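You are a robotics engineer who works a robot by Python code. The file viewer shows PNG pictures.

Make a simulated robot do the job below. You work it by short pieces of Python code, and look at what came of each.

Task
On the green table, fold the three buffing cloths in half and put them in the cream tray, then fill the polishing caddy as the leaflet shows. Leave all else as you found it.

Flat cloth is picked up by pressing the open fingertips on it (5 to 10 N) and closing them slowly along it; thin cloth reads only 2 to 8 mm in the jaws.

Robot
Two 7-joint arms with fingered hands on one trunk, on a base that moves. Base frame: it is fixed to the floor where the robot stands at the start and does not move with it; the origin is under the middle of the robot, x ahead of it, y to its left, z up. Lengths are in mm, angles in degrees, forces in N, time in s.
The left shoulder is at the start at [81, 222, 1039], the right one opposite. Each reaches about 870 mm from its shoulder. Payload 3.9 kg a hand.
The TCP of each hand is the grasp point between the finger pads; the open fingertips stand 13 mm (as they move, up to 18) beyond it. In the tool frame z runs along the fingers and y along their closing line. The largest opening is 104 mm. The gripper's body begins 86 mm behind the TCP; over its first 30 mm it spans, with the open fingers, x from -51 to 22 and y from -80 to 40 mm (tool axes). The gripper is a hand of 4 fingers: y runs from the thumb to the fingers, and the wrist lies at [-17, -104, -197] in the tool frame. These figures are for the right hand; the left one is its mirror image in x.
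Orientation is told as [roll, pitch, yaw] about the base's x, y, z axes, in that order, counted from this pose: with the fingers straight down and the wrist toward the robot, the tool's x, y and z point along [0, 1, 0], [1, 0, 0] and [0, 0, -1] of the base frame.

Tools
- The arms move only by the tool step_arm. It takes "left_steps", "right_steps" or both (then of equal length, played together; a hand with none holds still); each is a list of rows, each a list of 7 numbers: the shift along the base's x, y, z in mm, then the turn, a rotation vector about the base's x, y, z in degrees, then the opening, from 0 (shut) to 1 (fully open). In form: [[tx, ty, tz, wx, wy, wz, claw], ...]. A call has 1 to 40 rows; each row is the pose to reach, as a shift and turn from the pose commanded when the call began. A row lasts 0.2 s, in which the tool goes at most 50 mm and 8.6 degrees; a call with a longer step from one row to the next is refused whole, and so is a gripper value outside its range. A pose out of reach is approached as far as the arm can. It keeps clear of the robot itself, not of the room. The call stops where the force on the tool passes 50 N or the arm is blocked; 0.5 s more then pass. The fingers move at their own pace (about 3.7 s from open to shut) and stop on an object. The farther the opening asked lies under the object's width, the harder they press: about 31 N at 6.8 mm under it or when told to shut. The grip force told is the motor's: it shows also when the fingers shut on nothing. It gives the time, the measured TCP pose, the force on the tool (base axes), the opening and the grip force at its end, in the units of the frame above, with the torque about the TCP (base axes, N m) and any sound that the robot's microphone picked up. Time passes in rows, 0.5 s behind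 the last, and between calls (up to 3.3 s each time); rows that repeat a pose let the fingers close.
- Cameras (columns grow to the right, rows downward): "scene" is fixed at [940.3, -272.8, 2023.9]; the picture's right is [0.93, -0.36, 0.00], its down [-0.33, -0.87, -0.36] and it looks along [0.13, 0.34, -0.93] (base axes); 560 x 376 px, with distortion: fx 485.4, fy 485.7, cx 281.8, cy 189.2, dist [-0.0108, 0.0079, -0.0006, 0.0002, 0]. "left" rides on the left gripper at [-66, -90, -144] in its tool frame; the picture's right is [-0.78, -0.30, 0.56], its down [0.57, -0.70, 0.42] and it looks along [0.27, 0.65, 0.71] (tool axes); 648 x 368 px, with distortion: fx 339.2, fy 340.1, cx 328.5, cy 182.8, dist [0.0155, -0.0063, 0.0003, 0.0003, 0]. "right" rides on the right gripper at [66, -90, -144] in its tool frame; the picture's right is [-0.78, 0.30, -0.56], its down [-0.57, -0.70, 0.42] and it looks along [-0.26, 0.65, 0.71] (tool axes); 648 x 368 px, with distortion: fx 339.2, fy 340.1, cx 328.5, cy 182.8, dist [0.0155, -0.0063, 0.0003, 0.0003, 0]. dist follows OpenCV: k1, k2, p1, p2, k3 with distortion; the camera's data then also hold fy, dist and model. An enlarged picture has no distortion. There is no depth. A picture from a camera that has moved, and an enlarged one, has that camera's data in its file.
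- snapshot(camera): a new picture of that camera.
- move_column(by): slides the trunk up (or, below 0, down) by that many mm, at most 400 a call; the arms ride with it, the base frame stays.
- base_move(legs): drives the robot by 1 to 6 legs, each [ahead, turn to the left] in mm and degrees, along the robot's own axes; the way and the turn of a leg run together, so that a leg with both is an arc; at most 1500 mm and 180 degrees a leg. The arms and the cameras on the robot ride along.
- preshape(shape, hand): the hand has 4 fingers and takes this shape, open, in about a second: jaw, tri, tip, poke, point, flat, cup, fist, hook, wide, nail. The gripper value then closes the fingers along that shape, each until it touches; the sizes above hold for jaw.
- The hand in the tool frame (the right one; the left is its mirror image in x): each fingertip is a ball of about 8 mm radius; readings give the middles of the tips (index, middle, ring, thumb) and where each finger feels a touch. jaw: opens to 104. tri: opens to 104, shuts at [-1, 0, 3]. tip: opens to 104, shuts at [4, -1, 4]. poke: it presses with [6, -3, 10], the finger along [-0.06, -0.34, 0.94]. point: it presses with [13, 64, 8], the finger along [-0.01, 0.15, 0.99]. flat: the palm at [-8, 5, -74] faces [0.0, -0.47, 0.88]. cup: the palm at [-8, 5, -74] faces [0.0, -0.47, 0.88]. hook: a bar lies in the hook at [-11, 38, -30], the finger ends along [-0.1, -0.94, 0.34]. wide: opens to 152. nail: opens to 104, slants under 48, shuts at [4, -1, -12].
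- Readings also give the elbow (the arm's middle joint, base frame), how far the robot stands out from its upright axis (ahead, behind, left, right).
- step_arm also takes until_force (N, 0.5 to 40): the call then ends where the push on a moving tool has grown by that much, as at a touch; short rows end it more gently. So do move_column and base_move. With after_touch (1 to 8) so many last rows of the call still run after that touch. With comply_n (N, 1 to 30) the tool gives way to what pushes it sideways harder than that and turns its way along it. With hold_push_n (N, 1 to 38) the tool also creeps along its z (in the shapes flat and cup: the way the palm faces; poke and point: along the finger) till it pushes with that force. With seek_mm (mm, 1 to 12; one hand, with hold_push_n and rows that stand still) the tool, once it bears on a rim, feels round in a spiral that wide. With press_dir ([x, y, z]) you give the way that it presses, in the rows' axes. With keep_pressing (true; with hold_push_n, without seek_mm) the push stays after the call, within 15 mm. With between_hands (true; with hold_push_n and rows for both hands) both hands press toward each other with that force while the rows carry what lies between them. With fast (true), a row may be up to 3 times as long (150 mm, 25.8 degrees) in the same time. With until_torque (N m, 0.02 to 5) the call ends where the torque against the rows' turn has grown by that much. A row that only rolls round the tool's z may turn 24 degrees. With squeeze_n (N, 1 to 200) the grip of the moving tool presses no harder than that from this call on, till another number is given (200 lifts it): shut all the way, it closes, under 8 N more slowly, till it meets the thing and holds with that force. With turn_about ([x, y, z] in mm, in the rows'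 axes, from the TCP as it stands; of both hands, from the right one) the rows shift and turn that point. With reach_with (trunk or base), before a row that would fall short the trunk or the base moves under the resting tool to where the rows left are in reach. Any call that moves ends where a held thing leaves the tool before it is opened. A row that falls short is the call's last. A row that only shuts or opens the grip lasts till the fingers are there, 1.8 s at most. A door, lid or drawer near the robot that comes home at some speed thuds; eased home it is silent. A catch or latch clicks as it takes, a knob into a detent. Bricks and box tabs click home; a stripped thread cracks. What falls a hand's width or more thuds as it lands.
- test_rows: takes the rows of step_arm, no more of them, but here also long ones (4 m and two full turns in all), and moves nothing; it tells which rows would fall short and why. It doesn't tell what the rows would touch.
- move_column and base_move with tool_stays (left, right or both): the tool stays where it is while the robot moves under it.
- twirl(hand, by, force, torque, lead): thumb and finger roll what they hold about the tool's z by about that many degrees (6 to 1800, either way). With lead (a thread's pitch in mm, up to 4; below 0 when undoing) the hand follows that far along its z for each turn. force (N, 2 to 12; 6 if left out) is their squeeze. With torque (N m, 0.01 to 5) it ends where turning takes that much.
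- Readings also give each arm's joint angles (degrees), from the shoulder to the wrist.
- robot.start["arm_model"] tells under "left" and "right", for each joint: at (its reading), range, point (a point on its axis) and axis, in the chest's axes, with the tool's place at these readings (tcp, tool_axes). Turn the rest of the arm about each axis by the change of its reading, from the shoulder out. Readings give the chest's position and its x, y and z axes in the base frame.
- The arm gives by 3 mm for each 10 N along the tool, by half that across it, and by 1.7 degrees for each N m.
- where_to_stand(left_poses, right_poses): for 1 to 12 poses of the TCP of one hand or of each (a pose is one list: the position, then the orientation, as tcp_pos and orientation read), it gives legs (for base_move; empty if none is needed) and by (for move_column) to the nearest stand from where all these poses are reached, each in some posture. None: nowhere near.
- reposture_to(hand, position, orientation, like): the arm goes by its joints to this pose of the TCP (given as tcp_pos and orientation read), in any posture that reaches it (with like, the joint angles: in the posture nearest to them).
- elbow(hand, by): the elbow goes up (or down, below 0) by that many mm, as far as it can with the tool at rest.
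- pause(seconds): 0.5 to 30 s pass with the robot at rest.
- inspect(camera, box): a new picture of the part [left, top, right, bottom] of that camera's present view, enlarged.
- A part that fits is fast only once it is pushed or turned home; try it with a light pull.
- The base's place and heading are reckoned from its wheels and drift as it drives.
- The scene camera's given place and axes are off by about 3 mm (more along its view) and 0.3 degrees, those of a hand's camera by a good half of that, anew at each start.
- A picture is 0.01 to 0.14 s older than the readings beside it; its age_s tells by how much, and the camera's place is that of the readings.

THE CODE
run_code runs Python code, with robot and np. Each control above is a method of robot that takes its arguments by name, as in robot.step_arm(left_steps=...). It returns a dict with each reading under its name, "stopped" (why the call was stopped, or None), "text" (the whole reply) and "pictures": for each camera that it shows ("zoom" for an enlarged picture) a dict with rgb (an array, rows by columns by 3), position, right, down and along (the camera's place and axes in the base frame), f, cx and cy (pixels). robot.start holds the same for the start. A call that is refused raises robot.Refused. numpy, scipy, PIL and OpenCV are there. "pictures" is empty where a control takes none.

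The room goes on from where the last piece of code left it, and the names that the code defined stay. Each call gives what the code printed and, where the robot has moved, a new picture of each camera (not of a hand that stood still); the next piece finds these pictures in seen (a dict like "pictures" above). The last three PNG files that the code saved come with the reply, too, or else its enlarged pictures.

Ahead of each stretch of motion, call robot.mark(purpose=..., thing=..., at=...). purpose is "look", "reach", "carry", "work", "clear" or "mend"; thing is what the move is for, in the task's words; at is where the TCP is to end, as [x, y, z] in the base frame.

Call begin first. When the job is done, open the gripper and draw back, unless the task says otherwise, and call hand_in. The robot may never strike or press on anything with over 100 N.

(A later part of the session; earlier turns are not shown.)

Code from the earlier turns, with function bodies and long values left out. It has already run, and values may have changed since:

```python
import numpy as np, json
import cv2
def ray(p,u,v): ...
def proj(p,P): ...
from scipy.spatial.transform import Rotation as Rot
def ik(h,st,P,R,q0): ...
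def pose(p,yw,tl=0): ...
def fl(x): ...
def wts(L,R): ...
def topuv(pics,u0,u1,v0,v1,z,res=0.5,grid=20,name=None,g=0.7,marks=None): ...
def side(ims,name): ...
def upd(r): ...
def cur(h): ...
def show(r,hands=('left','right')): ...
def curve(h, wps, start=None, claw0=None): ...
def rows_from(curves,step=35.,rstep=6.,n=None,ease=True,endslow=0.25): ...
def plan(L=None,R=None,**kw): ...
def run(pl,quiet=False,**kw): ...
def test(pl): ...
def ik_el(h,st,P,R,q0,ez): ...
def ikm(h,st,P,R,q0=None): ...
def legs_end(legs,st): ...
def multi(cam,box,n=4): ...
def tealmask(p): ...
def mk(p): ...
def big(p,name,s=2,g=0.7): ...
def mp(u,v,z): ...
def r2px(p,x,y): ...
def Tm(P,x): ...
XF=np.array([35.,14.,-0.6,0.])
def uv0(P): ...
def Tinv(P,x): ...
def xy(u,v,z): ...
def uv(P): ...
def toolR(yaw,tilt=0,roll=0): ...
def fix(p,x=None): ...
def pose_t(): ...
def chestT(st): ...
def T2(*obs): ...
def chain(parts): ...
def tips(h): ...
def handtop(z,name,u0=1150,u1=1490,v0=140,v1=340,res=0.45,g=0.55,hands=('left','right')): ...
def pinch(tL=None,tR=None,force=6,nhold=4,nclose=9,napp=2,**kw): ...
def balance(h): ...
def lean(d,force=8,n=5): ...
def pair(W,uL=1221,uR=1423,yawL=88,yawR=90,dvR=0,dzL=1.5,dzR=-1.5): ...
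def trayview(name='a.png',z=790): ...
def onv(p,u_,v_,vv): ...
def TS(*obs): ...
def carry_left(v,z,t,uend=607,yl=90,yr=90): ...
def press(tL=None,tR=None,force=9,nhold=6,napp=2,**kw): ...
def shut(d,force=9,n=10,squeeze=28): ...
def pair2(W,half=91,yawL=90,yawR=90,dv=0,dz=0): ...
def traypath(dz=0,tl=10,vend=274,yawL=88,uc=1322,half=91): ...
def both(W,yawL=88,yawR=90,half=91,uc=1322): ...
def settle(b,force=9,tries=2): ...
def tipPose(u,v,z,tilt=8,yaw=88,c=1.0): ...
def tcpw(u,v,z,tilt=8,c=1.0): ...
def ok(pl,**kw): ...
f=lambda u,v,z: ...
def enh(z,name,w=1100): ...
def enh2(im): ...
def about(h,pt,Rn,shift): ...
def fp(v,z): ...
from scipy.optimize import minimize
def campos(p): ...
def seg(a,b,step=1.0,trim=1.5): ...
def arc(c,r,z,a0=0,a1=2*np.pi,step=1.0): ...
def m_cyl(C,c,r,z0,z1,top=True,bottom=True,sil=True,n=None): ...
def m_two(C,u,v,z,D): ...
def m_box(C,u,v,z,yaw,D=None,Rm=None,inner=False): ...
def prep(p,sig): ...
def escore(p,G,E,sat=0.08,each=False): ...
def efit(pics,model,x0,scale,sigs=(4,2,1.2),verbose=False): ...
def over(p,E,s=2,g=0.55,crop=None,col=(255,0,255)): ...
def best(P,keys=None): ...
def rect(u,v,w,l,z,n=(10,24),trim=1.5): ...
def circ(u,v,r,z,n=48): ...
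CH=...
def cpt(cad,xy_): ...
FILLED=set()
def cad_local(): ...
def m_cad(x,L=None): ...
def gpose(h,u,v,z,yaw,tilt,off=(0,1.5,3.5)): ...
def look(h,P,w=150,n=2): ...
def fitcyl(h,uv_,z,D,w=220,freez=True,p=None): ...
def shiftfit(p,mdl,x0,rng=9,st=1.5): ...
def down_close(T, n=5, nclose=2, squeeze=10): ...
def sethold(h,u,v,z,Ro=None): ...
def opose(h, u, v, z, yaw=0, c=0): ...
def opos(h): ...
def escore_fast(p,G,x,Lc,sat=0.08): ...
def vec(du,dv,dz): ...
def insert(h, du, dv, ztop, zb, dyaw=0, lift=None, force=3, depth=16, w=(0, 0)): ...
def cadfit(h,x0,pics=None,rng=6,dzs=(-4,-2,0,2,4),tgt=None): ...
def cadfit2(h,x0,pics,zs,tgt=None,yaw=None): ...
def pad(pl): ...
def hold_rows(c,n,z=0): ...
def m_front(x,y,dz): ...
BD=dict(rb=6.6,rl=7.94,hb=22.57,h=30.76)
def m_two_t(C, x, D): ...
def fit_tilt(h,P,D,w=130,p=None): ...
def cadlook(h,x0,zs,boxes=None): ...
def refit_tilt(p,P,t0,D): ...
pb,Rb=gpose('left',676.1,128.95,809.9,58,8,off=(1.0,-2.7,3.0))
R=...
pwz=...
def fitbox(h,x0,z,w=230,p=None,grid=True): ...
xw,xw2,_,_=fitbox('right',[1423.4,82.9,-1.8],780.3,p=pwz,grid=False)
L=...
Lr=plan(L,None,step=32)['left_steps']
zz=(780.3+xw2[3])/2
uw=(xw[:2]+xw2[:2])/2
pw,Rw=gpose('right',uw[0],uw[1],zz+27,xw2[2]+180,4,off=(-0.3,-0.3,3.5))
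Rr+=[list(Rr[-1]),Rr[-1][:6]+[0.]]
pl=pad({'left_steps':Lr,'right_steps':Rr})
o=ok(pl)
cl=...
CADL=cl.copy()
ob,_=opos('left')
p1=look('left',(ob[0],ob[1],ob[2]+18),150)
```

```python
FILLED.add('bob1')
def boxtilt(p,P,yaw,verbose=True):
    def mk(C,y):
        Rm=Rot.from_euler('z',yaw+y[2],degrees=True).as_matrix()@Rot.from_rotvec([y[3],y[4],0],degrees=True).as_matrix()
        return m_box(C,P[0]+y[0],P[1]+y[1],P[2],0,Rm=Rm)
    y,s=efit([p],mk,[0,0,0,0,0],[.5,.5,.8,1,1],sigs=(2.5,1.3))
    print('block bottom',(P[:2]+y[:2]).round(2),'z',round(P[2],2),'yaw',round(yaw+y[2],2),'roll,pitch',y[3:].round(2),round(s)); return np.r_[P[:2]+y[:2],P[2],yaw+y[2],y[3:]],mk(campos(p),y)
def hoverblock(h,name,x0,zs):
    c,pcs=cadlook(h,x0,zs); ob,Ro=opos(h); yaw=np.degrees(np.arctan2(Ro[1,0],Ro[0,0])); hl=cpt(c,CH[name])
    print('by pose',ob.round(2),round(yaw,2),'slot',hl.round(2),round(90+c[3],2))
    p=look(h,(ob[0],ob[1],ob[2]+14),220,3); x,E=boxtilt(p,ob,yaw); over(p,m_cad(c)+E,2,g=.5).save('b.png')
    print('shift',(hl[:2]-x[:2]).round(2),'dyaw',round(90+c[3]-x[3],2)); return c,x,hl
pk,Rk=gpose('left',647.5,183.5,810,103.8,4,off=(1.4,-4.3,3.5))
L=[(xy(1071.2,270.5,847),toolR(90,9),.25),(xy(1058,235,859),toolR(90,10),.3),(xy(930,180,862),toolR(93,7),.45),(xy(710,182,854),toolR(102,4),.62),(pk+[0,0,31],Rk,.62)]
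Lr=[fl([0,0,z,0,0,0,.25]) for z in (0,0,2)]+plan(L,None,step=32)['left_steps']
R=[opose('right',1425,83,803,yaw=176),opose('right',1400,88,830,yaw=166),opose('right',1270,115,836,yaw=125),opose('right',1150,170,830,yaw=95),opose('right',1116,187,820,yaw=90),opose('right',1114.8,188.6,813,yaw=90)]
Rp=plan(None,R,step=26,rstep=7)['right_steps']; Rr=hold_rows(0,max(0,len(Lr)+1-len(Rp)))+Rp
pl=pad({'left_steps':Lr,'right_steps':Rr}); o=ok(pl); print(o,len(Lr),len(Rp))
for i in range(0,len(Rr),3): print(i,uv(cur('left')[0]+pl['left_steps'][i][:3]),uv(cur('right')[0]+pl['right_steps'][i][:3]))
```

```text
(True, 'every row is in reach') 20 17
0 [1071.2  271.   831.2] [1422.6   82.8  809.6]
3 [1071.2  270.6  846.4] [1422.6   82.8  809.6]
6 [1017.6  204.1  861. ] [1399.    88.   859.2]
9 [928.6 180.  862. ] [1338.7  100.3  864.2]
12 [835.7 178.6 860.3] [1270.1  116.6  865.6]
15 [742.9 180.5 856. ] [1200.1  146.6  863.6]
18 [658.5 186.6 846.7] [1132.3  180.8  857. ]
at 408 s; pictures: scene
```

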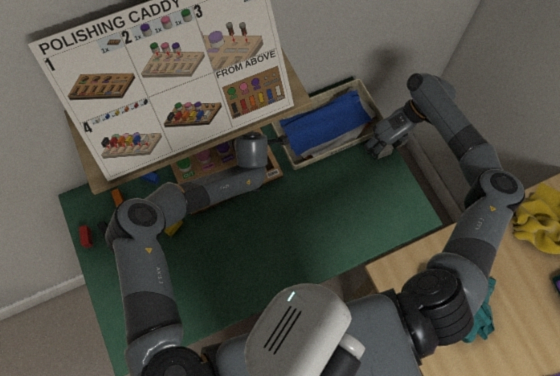

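```python
robot.mark(purpose='carry',thing='white 5000 block',at=fl(opose('right',1114.8,188.6,796,yaw=90)[0]))
r=run(pl)
cr,xw,hl=hoverblock('right','white',[1004.3,188.6,807.6,0.0],[806,809])
xk,xk2,pk_,ik=fitbox('left',[647.5,183.5,103.8],783.3); ik.save('c.png')
```

```text
t 413.5 stopped None
left uv [648.  187.6 844.5] ori [0.0, -3.9, 106.9] F [0.5, -0.6, -0.1] w 64.8 g 0.0 q [71, 91, -116, 115, 12, -40, 115] elb [497.0, -141.0, 1259.0]
right uv [1114.6  191.6  842.7] ori [0.3, -3.8, 95.0] F [0.1, -0.1, -0.5] w 43.4 g 6.9 q [39, 43, -62, 103, 18, -61, 64] elb [1368.0, -185.0, 1052.0]
   right_touch [[8.2, 23.3, 3.5], [-11.0, 22.0, 4.4], None, [0.4, -28.1, 2.8]]
   left joints allow a turn about the tool's z of [360.0, -100.0]
   right joints allow a turn about the tool's z of [110.0, -150.0]
right caddy [(581, [1004.1, 188.63, 807.74, -0.13]), (581, [1004.1, 188.63, 807.74, -0.13])]
by pose [1114.91  188.63  813.11] 89.94 slot [1114.1   188.38  807.74] 89.87
block bottom [1115.66  189.36] z 813.11 yaw 89.53 roll,pitch [0.36 0.11] 143
shift [-1.56 -0.98] dyaw 0.34
left box [650.3  183.89 103.52] 108 free [649.33 185.18 103.7  781.43] 111
at 414 s; pictures: scene, right, left, a.png, b.png, c.png
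```

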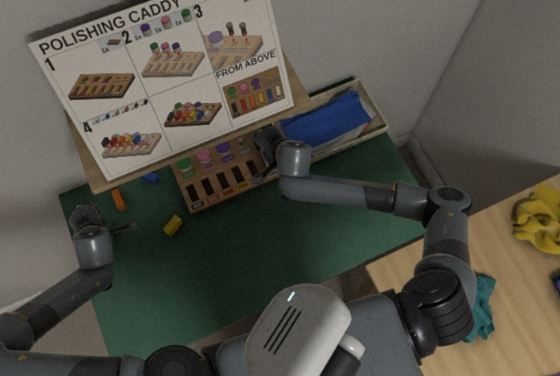

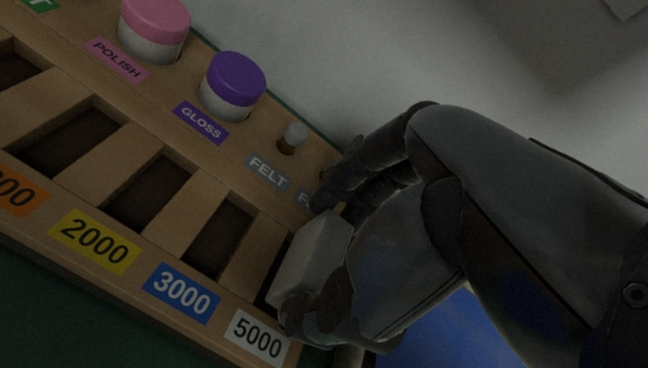

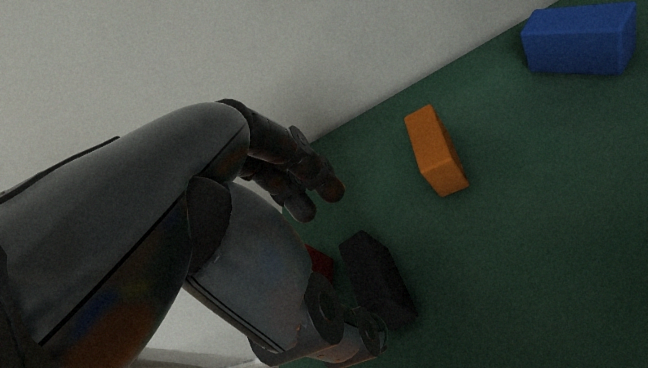

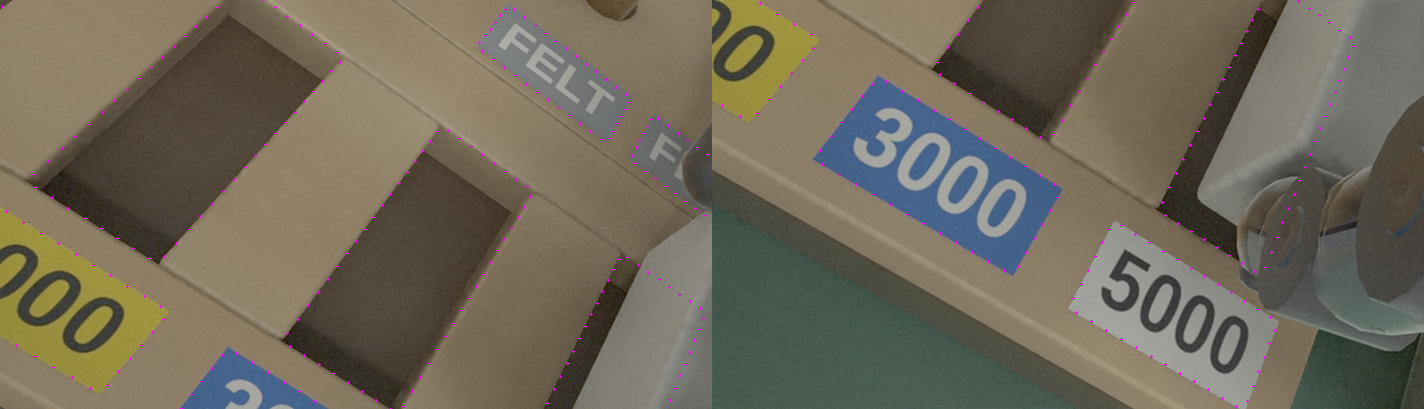

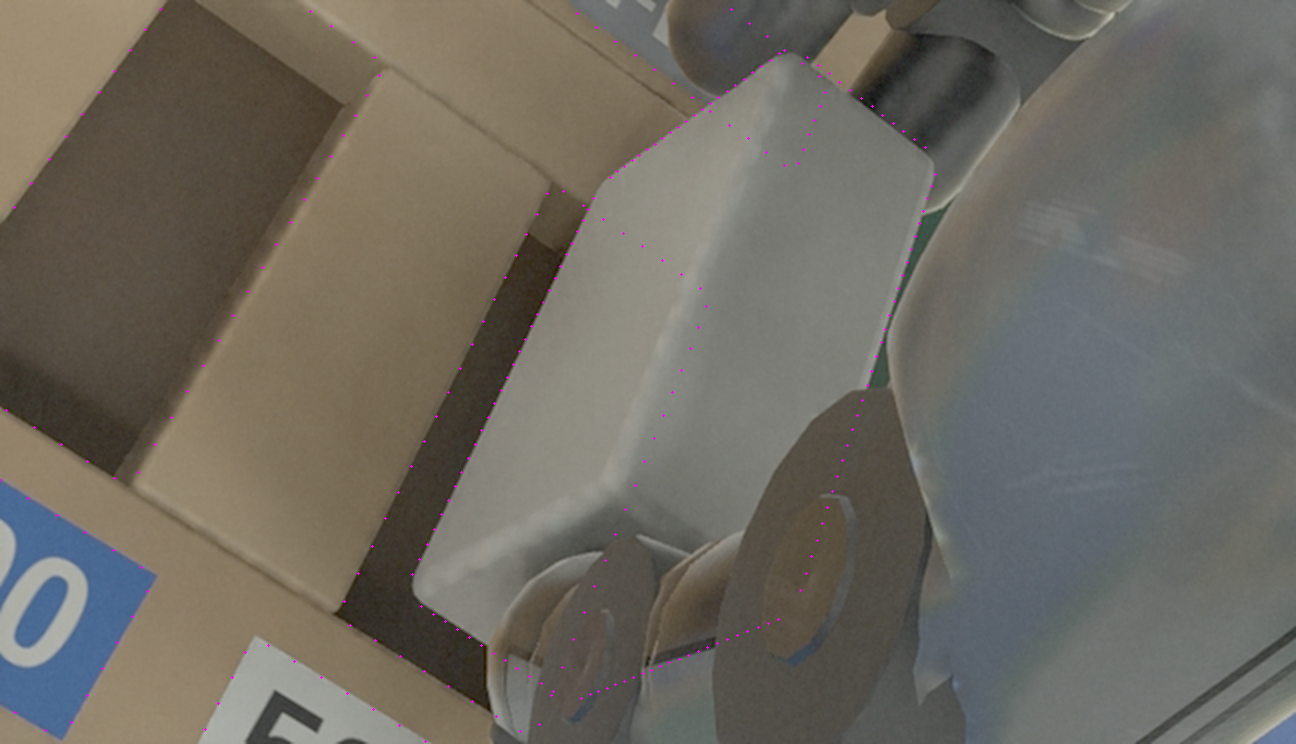

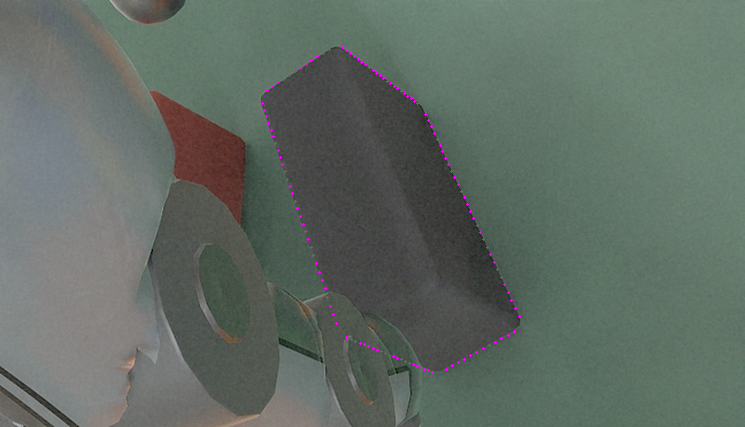

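```python
CADR=cr.copy()
r,sk=insert('right',-1.4,-0.75,807.74,813.11,dyaw=0.34,force=2.5)
ob,_=opos('right'); p1=look('right',(ob[0],ob[1],ob[2]+20),230); over(p1,m_cad(cr),1.5,g=.5).save('a.png')
```

```text
t 416.2 stopped stopped in row 11 (right hand): the force on the tool changed by as much as was asked; the commanded pose now lies on the row's line, as far along as the tool got
right uv [1113.   190.6  825.8] ori [0.3, -3.8, 95.5] F [0.3, -0.3, 0.8] w 43.4 g 6.8 q [39, 42, -64, 100, 17, -58, 64] elb [1366.0, -186.0, 1049.0]
   right_touch [[7.5, 23.3, 4.0], [-12.2, 21.7, 3.9], None, [-0.5, -28.7, 3.3]]
   right joints allow a turn about the tool's z of [140.0, -140.0]
   stopped in row 11 (right hand) the force on the tool changed by as much as was asked; the commanded pose now lies on the row's line, as far along as the tool got
bottom now [1113.28  187.62  796.21] sunk 11.5
at 416 s; pictures: scene, right, a.png
```

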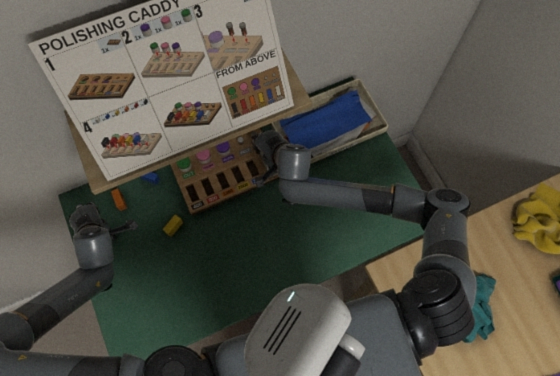

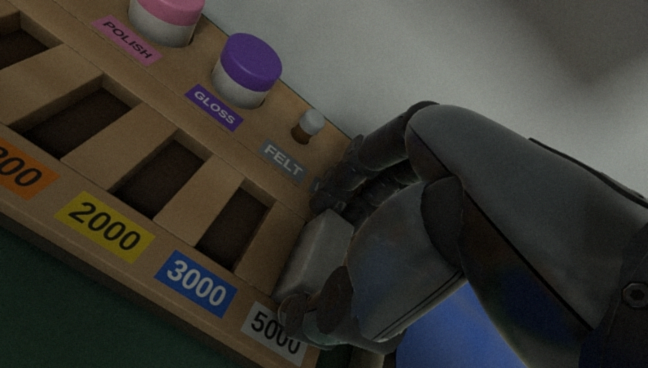

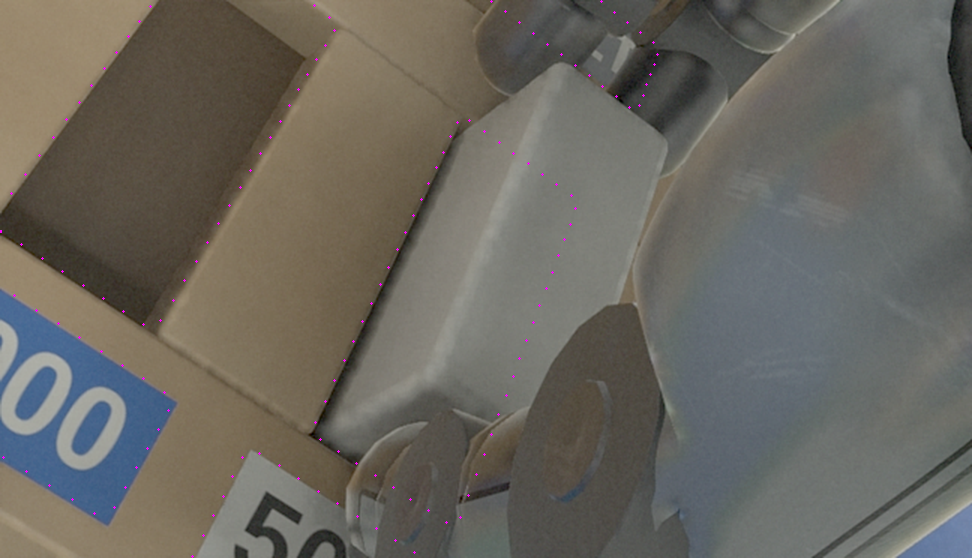

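```python
FILLED.add('white')
OFFB=(1.3,-4.7,3.5)
def grabrows(pk,Rk,c=.62,n=6):
    Lr=plan([(pk+vec(0,0,0.6*(cur('left')[0][2]-pk[2])),Rk,c),(pk,Rk,c)],None,n=n)['left_steps']; return Lr+[list(Lr[-1]),Lr[-1][:6]+[0.],Lr[-1][:6]+[0.]]
pk,Rk=gpose('left',649.7,184.7,782.1+27,103.6,4,off=OFFB)
Lr=grabrows(pk,Rk)
R=[(xy(1113,190,848),toolR(92,5),.58),(xy(1150,160,868),toolR(92,6),.6),(xy(1290,60,895),toolR(95,6),.7)]
Rr=[fl([0,0,z,0,0,0,.58]) for z in (0,0,2)]+plan(None,R,step=30)['right_steps']
pl=pad({'left_steps':Lr,'right_steps':Rr}); o=ok(pl); print(o,len(Lr),len(Rr))
if o[0]:
    robot.mark(purpose='reach',thing='black 400 block',at=fl(pk))
    r=run(pl,squeeze_n=7); print(r['left_fingertips'])
    xa,xa2,pa_,ia=fitbox('left',[649.7,184.7,103.6],782.1); ia.save('c.png')
```

```text
(True, 'every row is in reach') 9 13
t 419.2 stopped None
left uv [649.9 189.2 813. ] ori [0.0, -3.9, 106.5] F [0.2, -0.6, 0.4] w 44.4 g 7.1 q [66, 87, -115, 111, 8, -39, 120] elb [502.0, -129.0, 1240.0]
right uv [1289.9   59.9  895.2] ori [0.1, -6.3, 98.0] F [-0.1, -0.1, -0.4] w 73.7 g 0.1 q [11, 90, -44, 131, 23, -36, 66] elb [1479.0, -352.0, 1195.0]
   left_touch [[-4.6, 23.3, 4.3], [11.4, 23.8, 2.7], None, [0.4, -26.6, 3.0]]
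   left joints allow a turn about the tool's z of [360.0, -100.0]
   right joints allow a turn about the tool's z of [120.0, -20.0]
[[-9.4, 28.7, 4.0], [10.9, 28.7, 3.8], [29.8, -6.6, -58.1], [0.1, -33.0, 2.8]]
left box [649.35 185.44 108.08] 87 free [648.98 185.79 107.96 781.56] 88
at 419 s; pictures: scene, right, left, c.png
```

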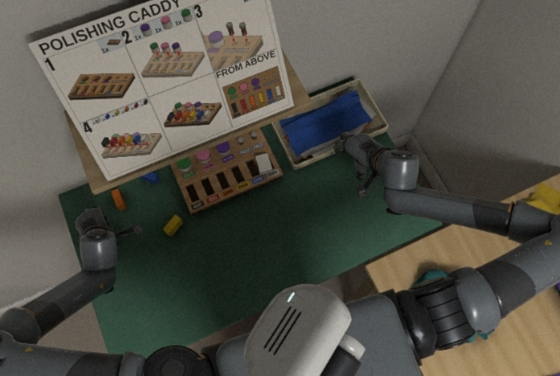

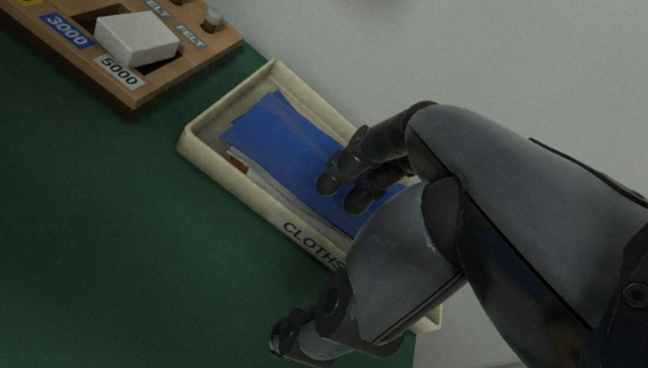

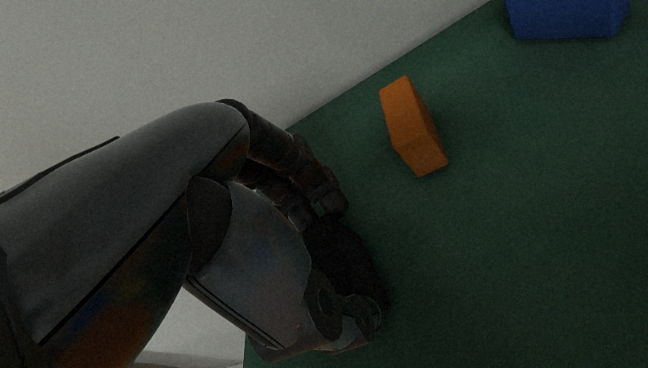

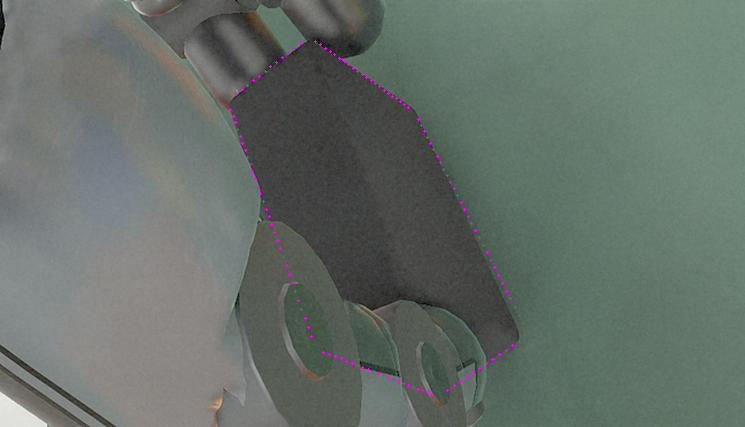

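```python
x,E=boxtilt(pa_,np.array([649.2,185.6,781.9]),107.5)
sethold('left',x[0],x[1],781.9,Rot.from_euler('z',x[3],degrees=True).as_matrix())
CADL=np.array([1003.0,186.0,812.3,0.25])
def carryblock(name,via,y0,step=28,rstep=7):
    hl=cpt(CADL,CH[name]); ob,_=opos('left')
    L=[opose('left',ob[0]+1,ob[1],ob[2]+20,yaw=y0)]+[opose('left',u,v,z,yaw=y) for u,v,z,y in via]+[opose('left',hl[0],hl[1],817.5,yaw=90.25)]
    pl=plan(L,None,step=step,rstep=rstep); o=ok(pl); print(o,len(pl['left_steps']))
    if not o[0]: return None
    robot.mark(purpose='carry',thing=name+' block',at=fl(opose('left',hl[0],hl[1],800.5,yaw=90.25)[0]))
    return run(pl)
r=carryblock('black',[(680,187,827,104),(790,188,832,96),(880,186,826,90.5)],x[3])
if r: cl,xb,hl=hoverblock('left','black',CADL,[810,813])
```

```text
block bottom [649.29 185.73] z 781.9 yaw 107.96 roll,pitch [-0.32 -0.43] 85
left in hand [ 1.4  -5.34 30.81]
(True, 'every row is in reach') 12
t 422.0 stopped None
left uv [895.6 188.7 848.7] ori [0.0, -4.0, 88.7] F [-0.2, -0.5, 0.1] w 44.2 g 7.1 q [77, 62, -111, 115, 20, -54, 111] elb [593.0, -33.0, 1223.0]
   left_touch [[-5.4, 23.7, 4.2], [11.0, 24.6, 2.9], None, [-1.1, -26.0, 2.7]]
   left joints allow a turn about the tool's z of [360.0, -100.0]
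left caddy [(609, [1002.75, 185.5, 813.01, 0.3]), (609, [1002.75, 185.5, 813.01, 0.3])]
by pose [893.96 185.59 817.59] 90.16 slot [892.75 184.92 813.01] 90.3
block bottom [893.45 185.59] z 817.59 yaw 90.76 roll,pitch [ 0.25 -0.89] 84
shift [-0.7  -0.66] dyaw -0.46
at 422 s; pictures: scene, left, a.png, b.png
```

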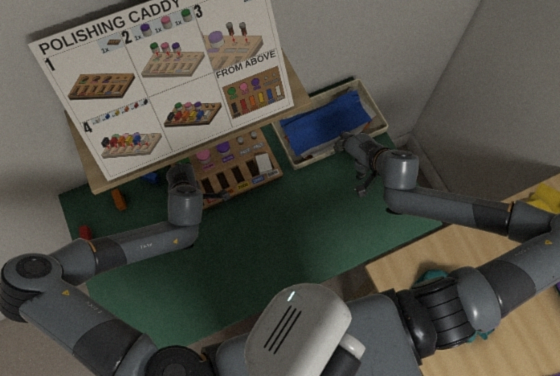

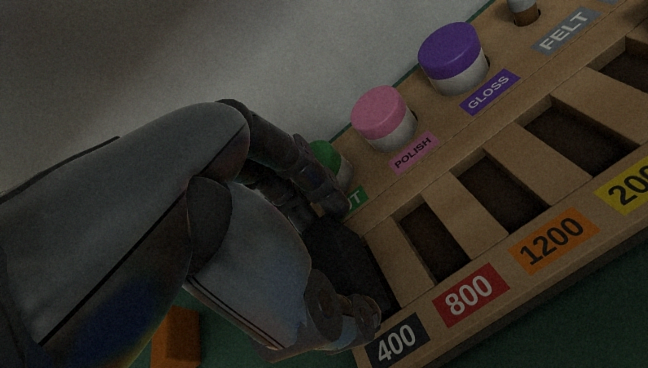

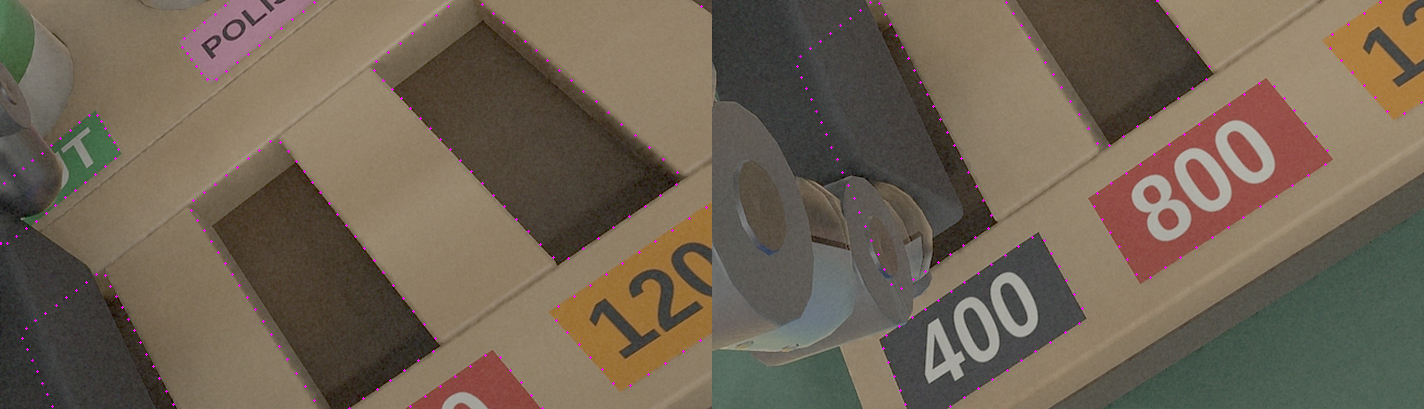

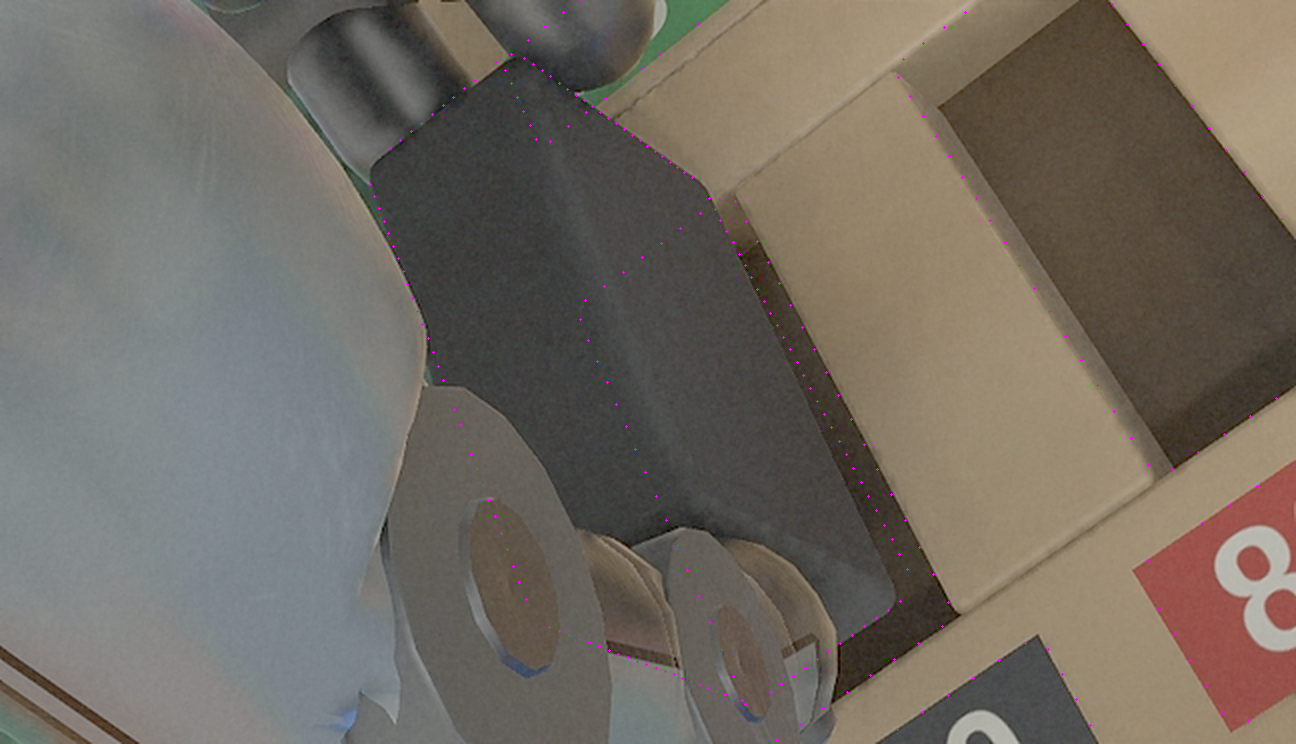

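```python
ob,Ro=opos('left'); pz=look('left',(ob[0],ob[1],ob[2]+14),220,4)
poly=np.array([(190,0),(290,90),(370,195),(405,265),(432,335),(430,380),(470,383),(530,440),(575,525),(640,535),(685,522),(740,533),(800,580),(840,640),(842,744),(842,1000),(-400,1000),(-400,0)],float)/2
Rcam=lambda p:np.array([p['right'],p['down'],p['along']],float)
Rtool=Rot.from_euler('z',-XF[2],degrees=True).as_matrix()@cur('left')[1]
HPOLY=np.array([Rtool.T@ray(pz,a,b)[1] for a,b in poly])
def addmask(p,h='left'):
    Rt=Rot.from_euler('z',-XF[2],degrees=True).as_matrix()@cur(h)[1]
    q=proj(p,np.array(p['position'])+(HPOLY@Rt.T)*100); m=np.ones(p['rgb'].shape[:2],np.uint8); cv2.fillPoly(m,[q.round().astype(np.int32)],0)
    p['mask']=cv2.GaussianBlur(cv2.erode(m,np.ones((9,9),np.uint8)).astype(np.float32),(0,0),1); return p
addmask(pz)
res=[]
for y0 in(88,89,90.2,91.5):
    x,E=boxtilt(pz,ob+[-0.8,0,0],y0); res.append((escore(pz,prep(pz,1.3),E),tuple(x),E))
s,xb,E=max(res,key=lambda a:a[0]); xb=np.array(xb); over(pz,E,2,g=.45).save('b.png'); print(xb.round(2),hl)
```

```text
block bottom [892.63 185.83] z 817.59 yaw 87.71 roll,pitch [-0.05 -2.53] 66
block bottom [892.61 185.25] z 817.59 yaw 88.26 roll,pitch [ 0.88 -0.05] 64
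block bottom [892.64 185.84] z 817.59 yaw 87.72 roll,pitch [-0.15 -2.5 ] 66
block bottom [892.63 185.83] z 817.59 yaw 87.71 roll,pitch [-0.07 -2.54] 66
[892.63 185.83 817.59  87.71  -0.07  -2.54] [892.74997287 184.92241658 813.00894174]
at 422 s; pictures: b.png
```

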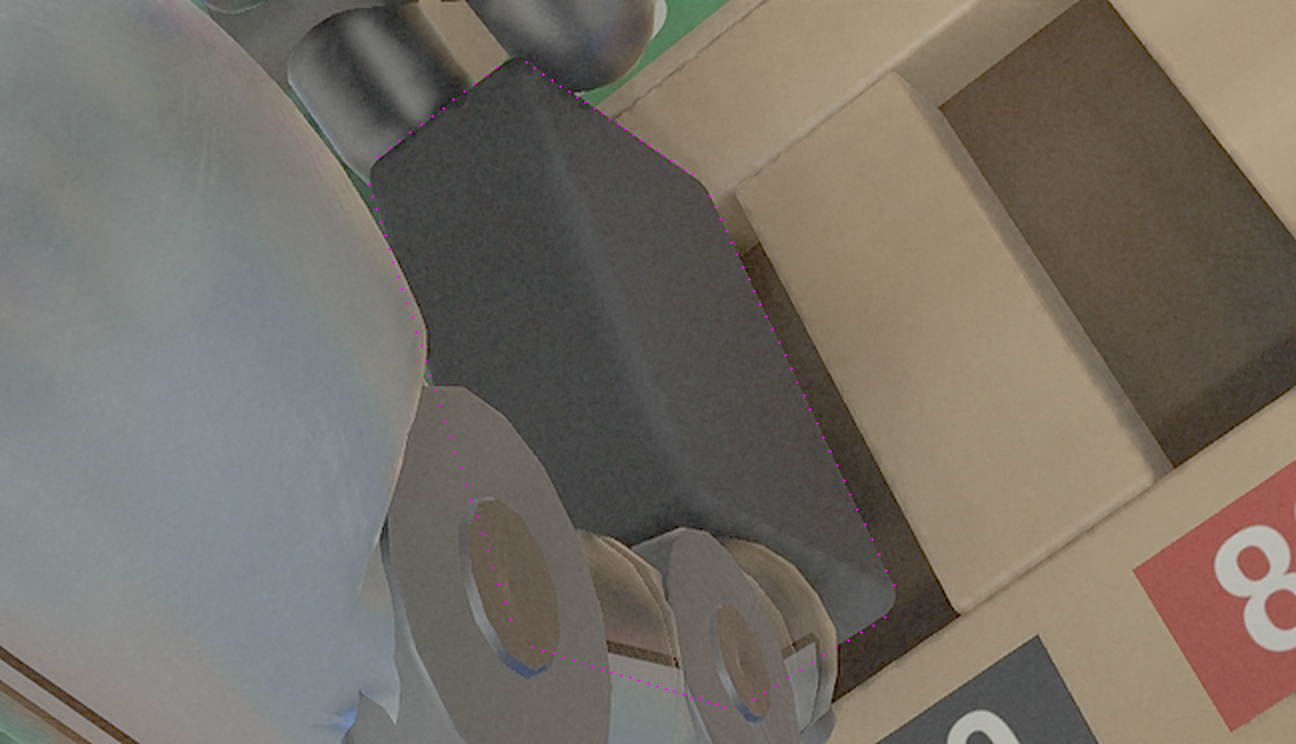

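```python
def boxfit2(p,P,yaw,wz=0.5,wt=0.4,verbose=True):
    C=campos(p); d=np.r_[P[:2],P[2]+17]-C; d/=-d[2]; best_=None
    def X(y): return np.array([P[0]+y[0]-d[0]*y[5],P[1]+y[1]-d[1]*y[5],P[2]+y[5],yaw+y[2],y[3],y[4]])
    def mk(x): return m_box(C,x[0],x[1],x[2],0,Rm=Rot.from_euler('z',x[3],degrees=True).as_matrix()@Rot.from_rotvec([x[4],x[5],0],degrees=True).as_matrix())
    GG={sg:prep(p,sg) for sg in(2.5,1.3)}; sc_=np.array([.5,.5,.8,.8,.8,1.])
    for y0 in(-2.5,0,2.5):
        y=np.array([0,0,y0,0,0,0.])
        for sg in(2.5,1.3,1.3):
            f=lambda a:-escore(p,GG[sg],mk(X(a*sc_)))+wt*((a[3]*sc_[3])**2+(a[4]*sc_[4])**2)+wz*(a[5]*sc_[5])**2
            s=minimize(f,y/sc_,method='Nelder-Mead',options=dict(initial_simplex=np.vstack([y/sc_,y/sc_+np.eye(6)*sg/3]),xatol=.02,fatol=.01,maxfev=900)); y=s.x*sc_
        if verbose: print('   ',X(y).round(2),round(-s.fun,1))
        if best_ is None or s.fun<best_[0]: best_=(s.fun,X(y))
    return best_[1],mk(best_[1])
xb,E=boxfit2(pz,np.array([892.6,185.4,817.59]),88.2); over(pz,E,2,g=.45).save('b.png')
```

```text
[892.55 185.8  817.19  87.98  -0.23  -0.92] 66.0
    [892.53 185.82 817.16  87.98  -0.22  -0.92] 66.0
    [892.38 185.86 816.88  88.24   0.83  -0.17] 64.8
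at 422 s; pictures: b.png
```

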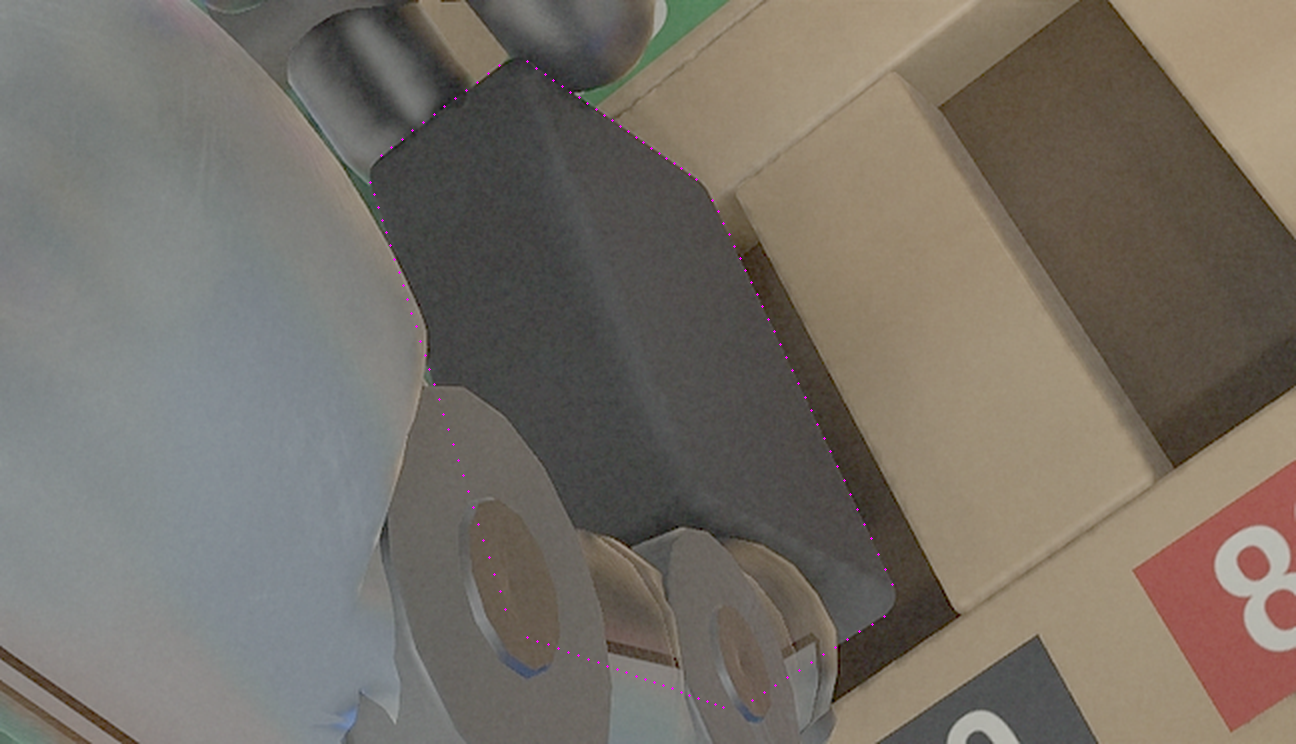

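```python
CADL=cl.copy()
r,sk=insert('left',0.1,-0.65,813.01,817.3,dyaw=2.2,force=2.5)
ob,_=opos('left'); p1=look('left',(ob[0],ob[1],ob[2]+20),230); over(p1,m_cad(cl),1.5,g=.45).save('a.png')
```

```text
t 424.9 stopped stopped in row 11 (left hand): the force on the tool changed by as much as was asked; the commanded pose now lies on the row's line, as far along as the tool got
left uv [894.6 189.2 830.5] ori [-0.1, -4.0, 90.8] F [0.3, -0.5, 0.3] w 43.9 g 7.0 q [74, 60, -111, 112, 19, -55, 113] elb [597.0, -30.0, 1209.0]
   left_touch [[-4.9, 23.5, 4.5], [10.7, 23.9, 3.1], None, [0.4, -25.0, 3.5]]
   left joints allow a turn about the tool's z of [360.0, -100.0]
   stopped in row 11 (left hand) the force on the tool changed by as much as was asked; the commanded pose now lies on the row's line, as far along as the tool got
bottom now [893.15 186.08 799.39] sunk 13.6
at 425 s; pictures: scene, left, a.png
```

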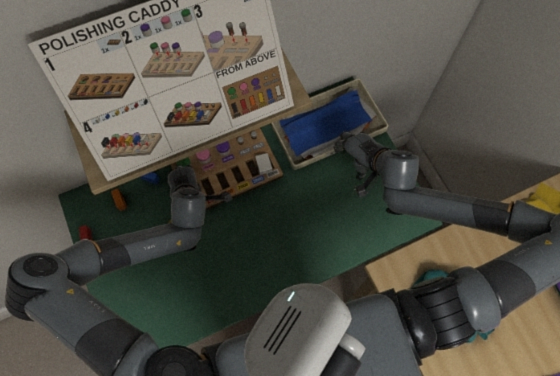

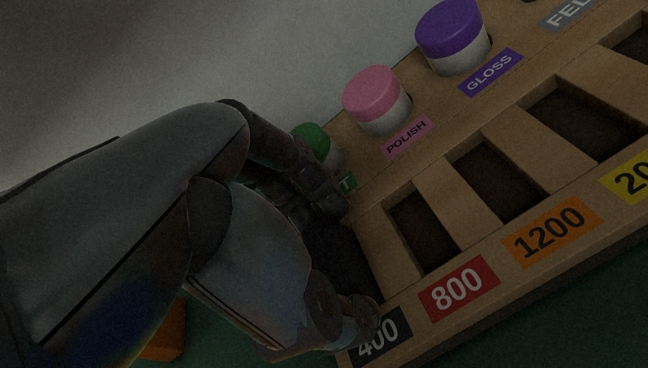

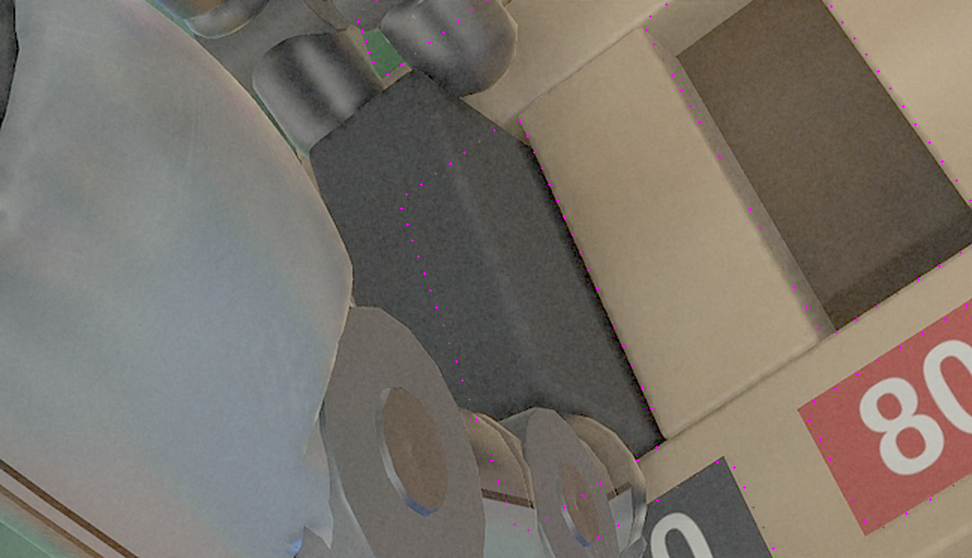

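```python
FILLED.add('black')
def release_to(name,guess,via,tilt=4,c=.62,step=32,rstep=7.5):
    p,Rc=cur('left'); a=uv(p)
    pk,Rk=gpose('left',guess[0],guess[1],810.3,guess[2],tilt,off=OFFB)
    L=[(p+[0,0,22],Rc,.58)]+[(xy(u,v,z),toolR(y,t),c) for u,v,z,y,t in via]+[(pk+[0,0,31],Rk,c)]
    pl={'left_steps':[fl([0,0,z,0,0,0,.58]) for z in (0,0,2)]+plan(L,None,step=step,rstep=rstep)['left_steps']}
    o=ok(pl); print(o,len(pl['left_steps']))
    if not o[0]: return None
    robot.mark(purpose='reach',thing=name+' block',at=fl(pk)); r=run(pl)
    x,x2,p_,im=fitbox('left',list(guess),783.3); im.save('c.png'); return x,x2
xs=release_to('red',(596,194.5,80.5),[(860,190,862,88,4),(660,196,855,82,4)])
```

```text
(True, 'every row is in reach') 15
t 429.2 stopped None
left uv [597.5 197.5 844.4] ori [0.2, -4.0, 83.9] F [0.4, -0.7, 0.1] w 63.1 g 0.1 q [61, 96, -109, 102, -3, -9, 107] elb [484.0, -170.0, 1258.0]
   left joints allow a turn about the tool's z of [360.0, -140.0]
left box [594.59 193.43  80.78] 117 free [594.14 194.34  80.6  781.71] 122
at 429 s; pictures: scene, left, c.png
```

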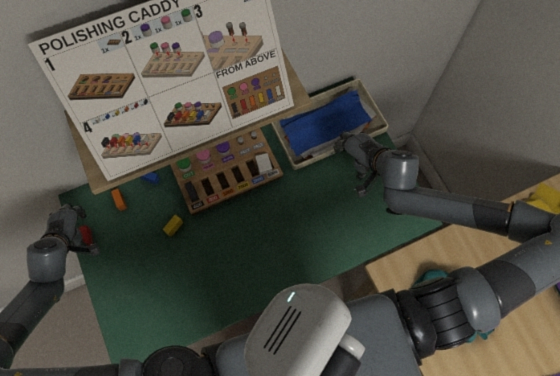

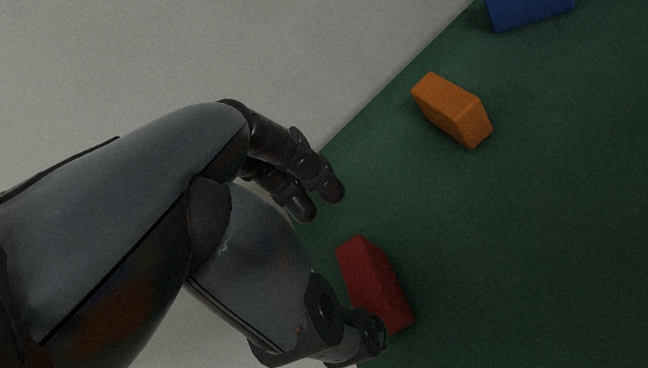

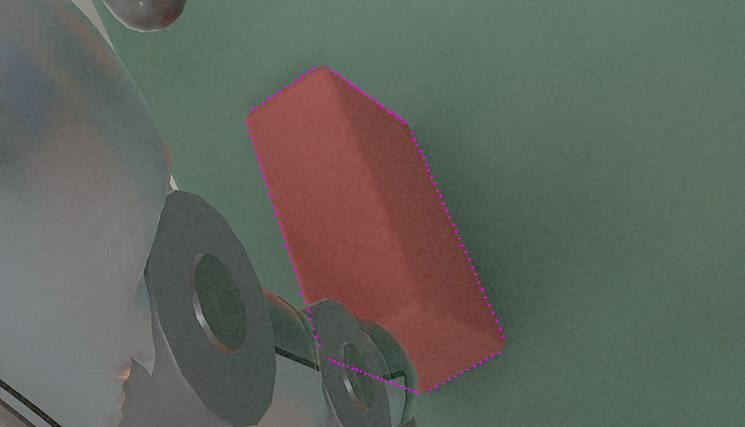

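```python
OFFB=(0.4,-3.6,3.5)
def hoverblock(h,name,x0,zs,boxes=None):
    c,pcs=cadlook(h,x0,zs,boxes); ob,Ro=opos(h); yaw=np.degrees(np.arctan2(Ro[1,0],Ro[0,0])); hl=cpt(c,CH[name])
    print('by pose',ob.round(2),round(yaw,2),'slot',hl.round(2),round(90+c[3],2))
    p=addmask(look(h,(ob[0],ob[1],ob[2]+14),220,4)); x,E=boxfit2(p,ob,yaw,wz=1.5); over(p,m_cad(c)+E,2,g=.45).save('b.png')
    print('shift',(hl[:2]-x[:2]).round(2),'dyaw',round(90+c[3]-x[3],2)); return c,x,hl
def take(name,xs,tilt=4):
    x,x2=xs; u,v=(x[:2]+x2[:2])/2; yaw=(x[2]+x2[2])/2; z=(783.3+x2[3])/2
    pk,Rk=gpose('left',u,v,z+27,yaw,tilt,off=OFFB)
    pl={'left_steps':grabrows(pk,Rk)}; o=ok(pl)
    if not o[0]: print(o); return None
    robot.mark(purpose='reach',thing=name+' block',at=fl(pk)); r=run(pl,squeeze_n=7)
    p=addmask(look('left',(u,v,z+14),220,3)); xh,E=boxfit2(p,np.array([u,v,z]),yaw,wz=3,verbose=False); print('held',xh.round(2)); over(p,E,1.5,g=.45).save('c.png')
    if not(40<r['left_gripper_width']<48) or r['left_grasp_force']<4: print('grip doubtful'); return None
    sethold('left',xh[0],xh[1],z,Rot.from_euler('z',xh[3],degrees=True).as_matrix()); return xh
xh=take('red',xs)
if xh is not None:
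    r=carryblock('red',[(625,192,827,82),(780,186,841,87),(895,185,843,90),(932,185,832,90.2)],xh[3])
    if r: cl,xb,hl=hoverblock('left','red',CADL,[810,813])
```

```text
t 432.6 stopped None
left uv [595.6 197.4 813.6] ori [-0.3, -3.9, 83.4] F [0.0, -0.7, 0.4] w 44.6 g 6.9 q [48, 92, -96, 96, -10, -7, 112] elb [483.0, -167.0, 1230.0]
   left_mean force [-0.07, -0.61, 0.31]
   left_touch [[-6.7, 24.5, 4.3], [10.6, 23.8, 2.7], None, [0.0, -25.9, 3.3]]
   right_mean force [0.32, -0.09, -0.41]
   left joints allow a turn about the tool's z of [360.0, -140.0]
held [593.05 194.47 781.87  82.45   0.32  -0.14]
left in hand [ 2.23 -5.42 30.79]
(True, 'every row is in reach') 16
t 436.3 stopped None
left uv [939.5 188.6 848.6] ori [-0.1, -3.9, 91.3] F [0.0, -0.6, 0.0] w 44.6 g 7.1 q [80, 54, -111, 112, 25, -60, 115] elb [630.0, -11.0, 1218.0]
   left_touch [[-6.1, 24.2, 4.4], [11.1, 23.5, 3.2], None, [0.1, -25.8, 3.1]]
   left joints allow a turn about the tool's z of [360.0, -100.0]
left caddy [(589, [1003.25, 184.86, 812.21, 0.2]), (589, [1003.26, 184.85, 812.2, 0.19])]
by pose [937.27 185.34 817.51] 90.37 slot [937.25 184.63 812.21] 90.2
    [937.41 185.5  816.68  90.     0.46  -0.31] 83.9
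    [937.41 185.5  816.68  90.01   0.47  -0.31] 83.9
    [937.41 185.52 816.67  90.02   0.47  -0.31] 83.9
shift [-0.16 -0.89] dyaw 0.17
at 436 s; pictures: scene, left, c.png, a.png, b.png
```

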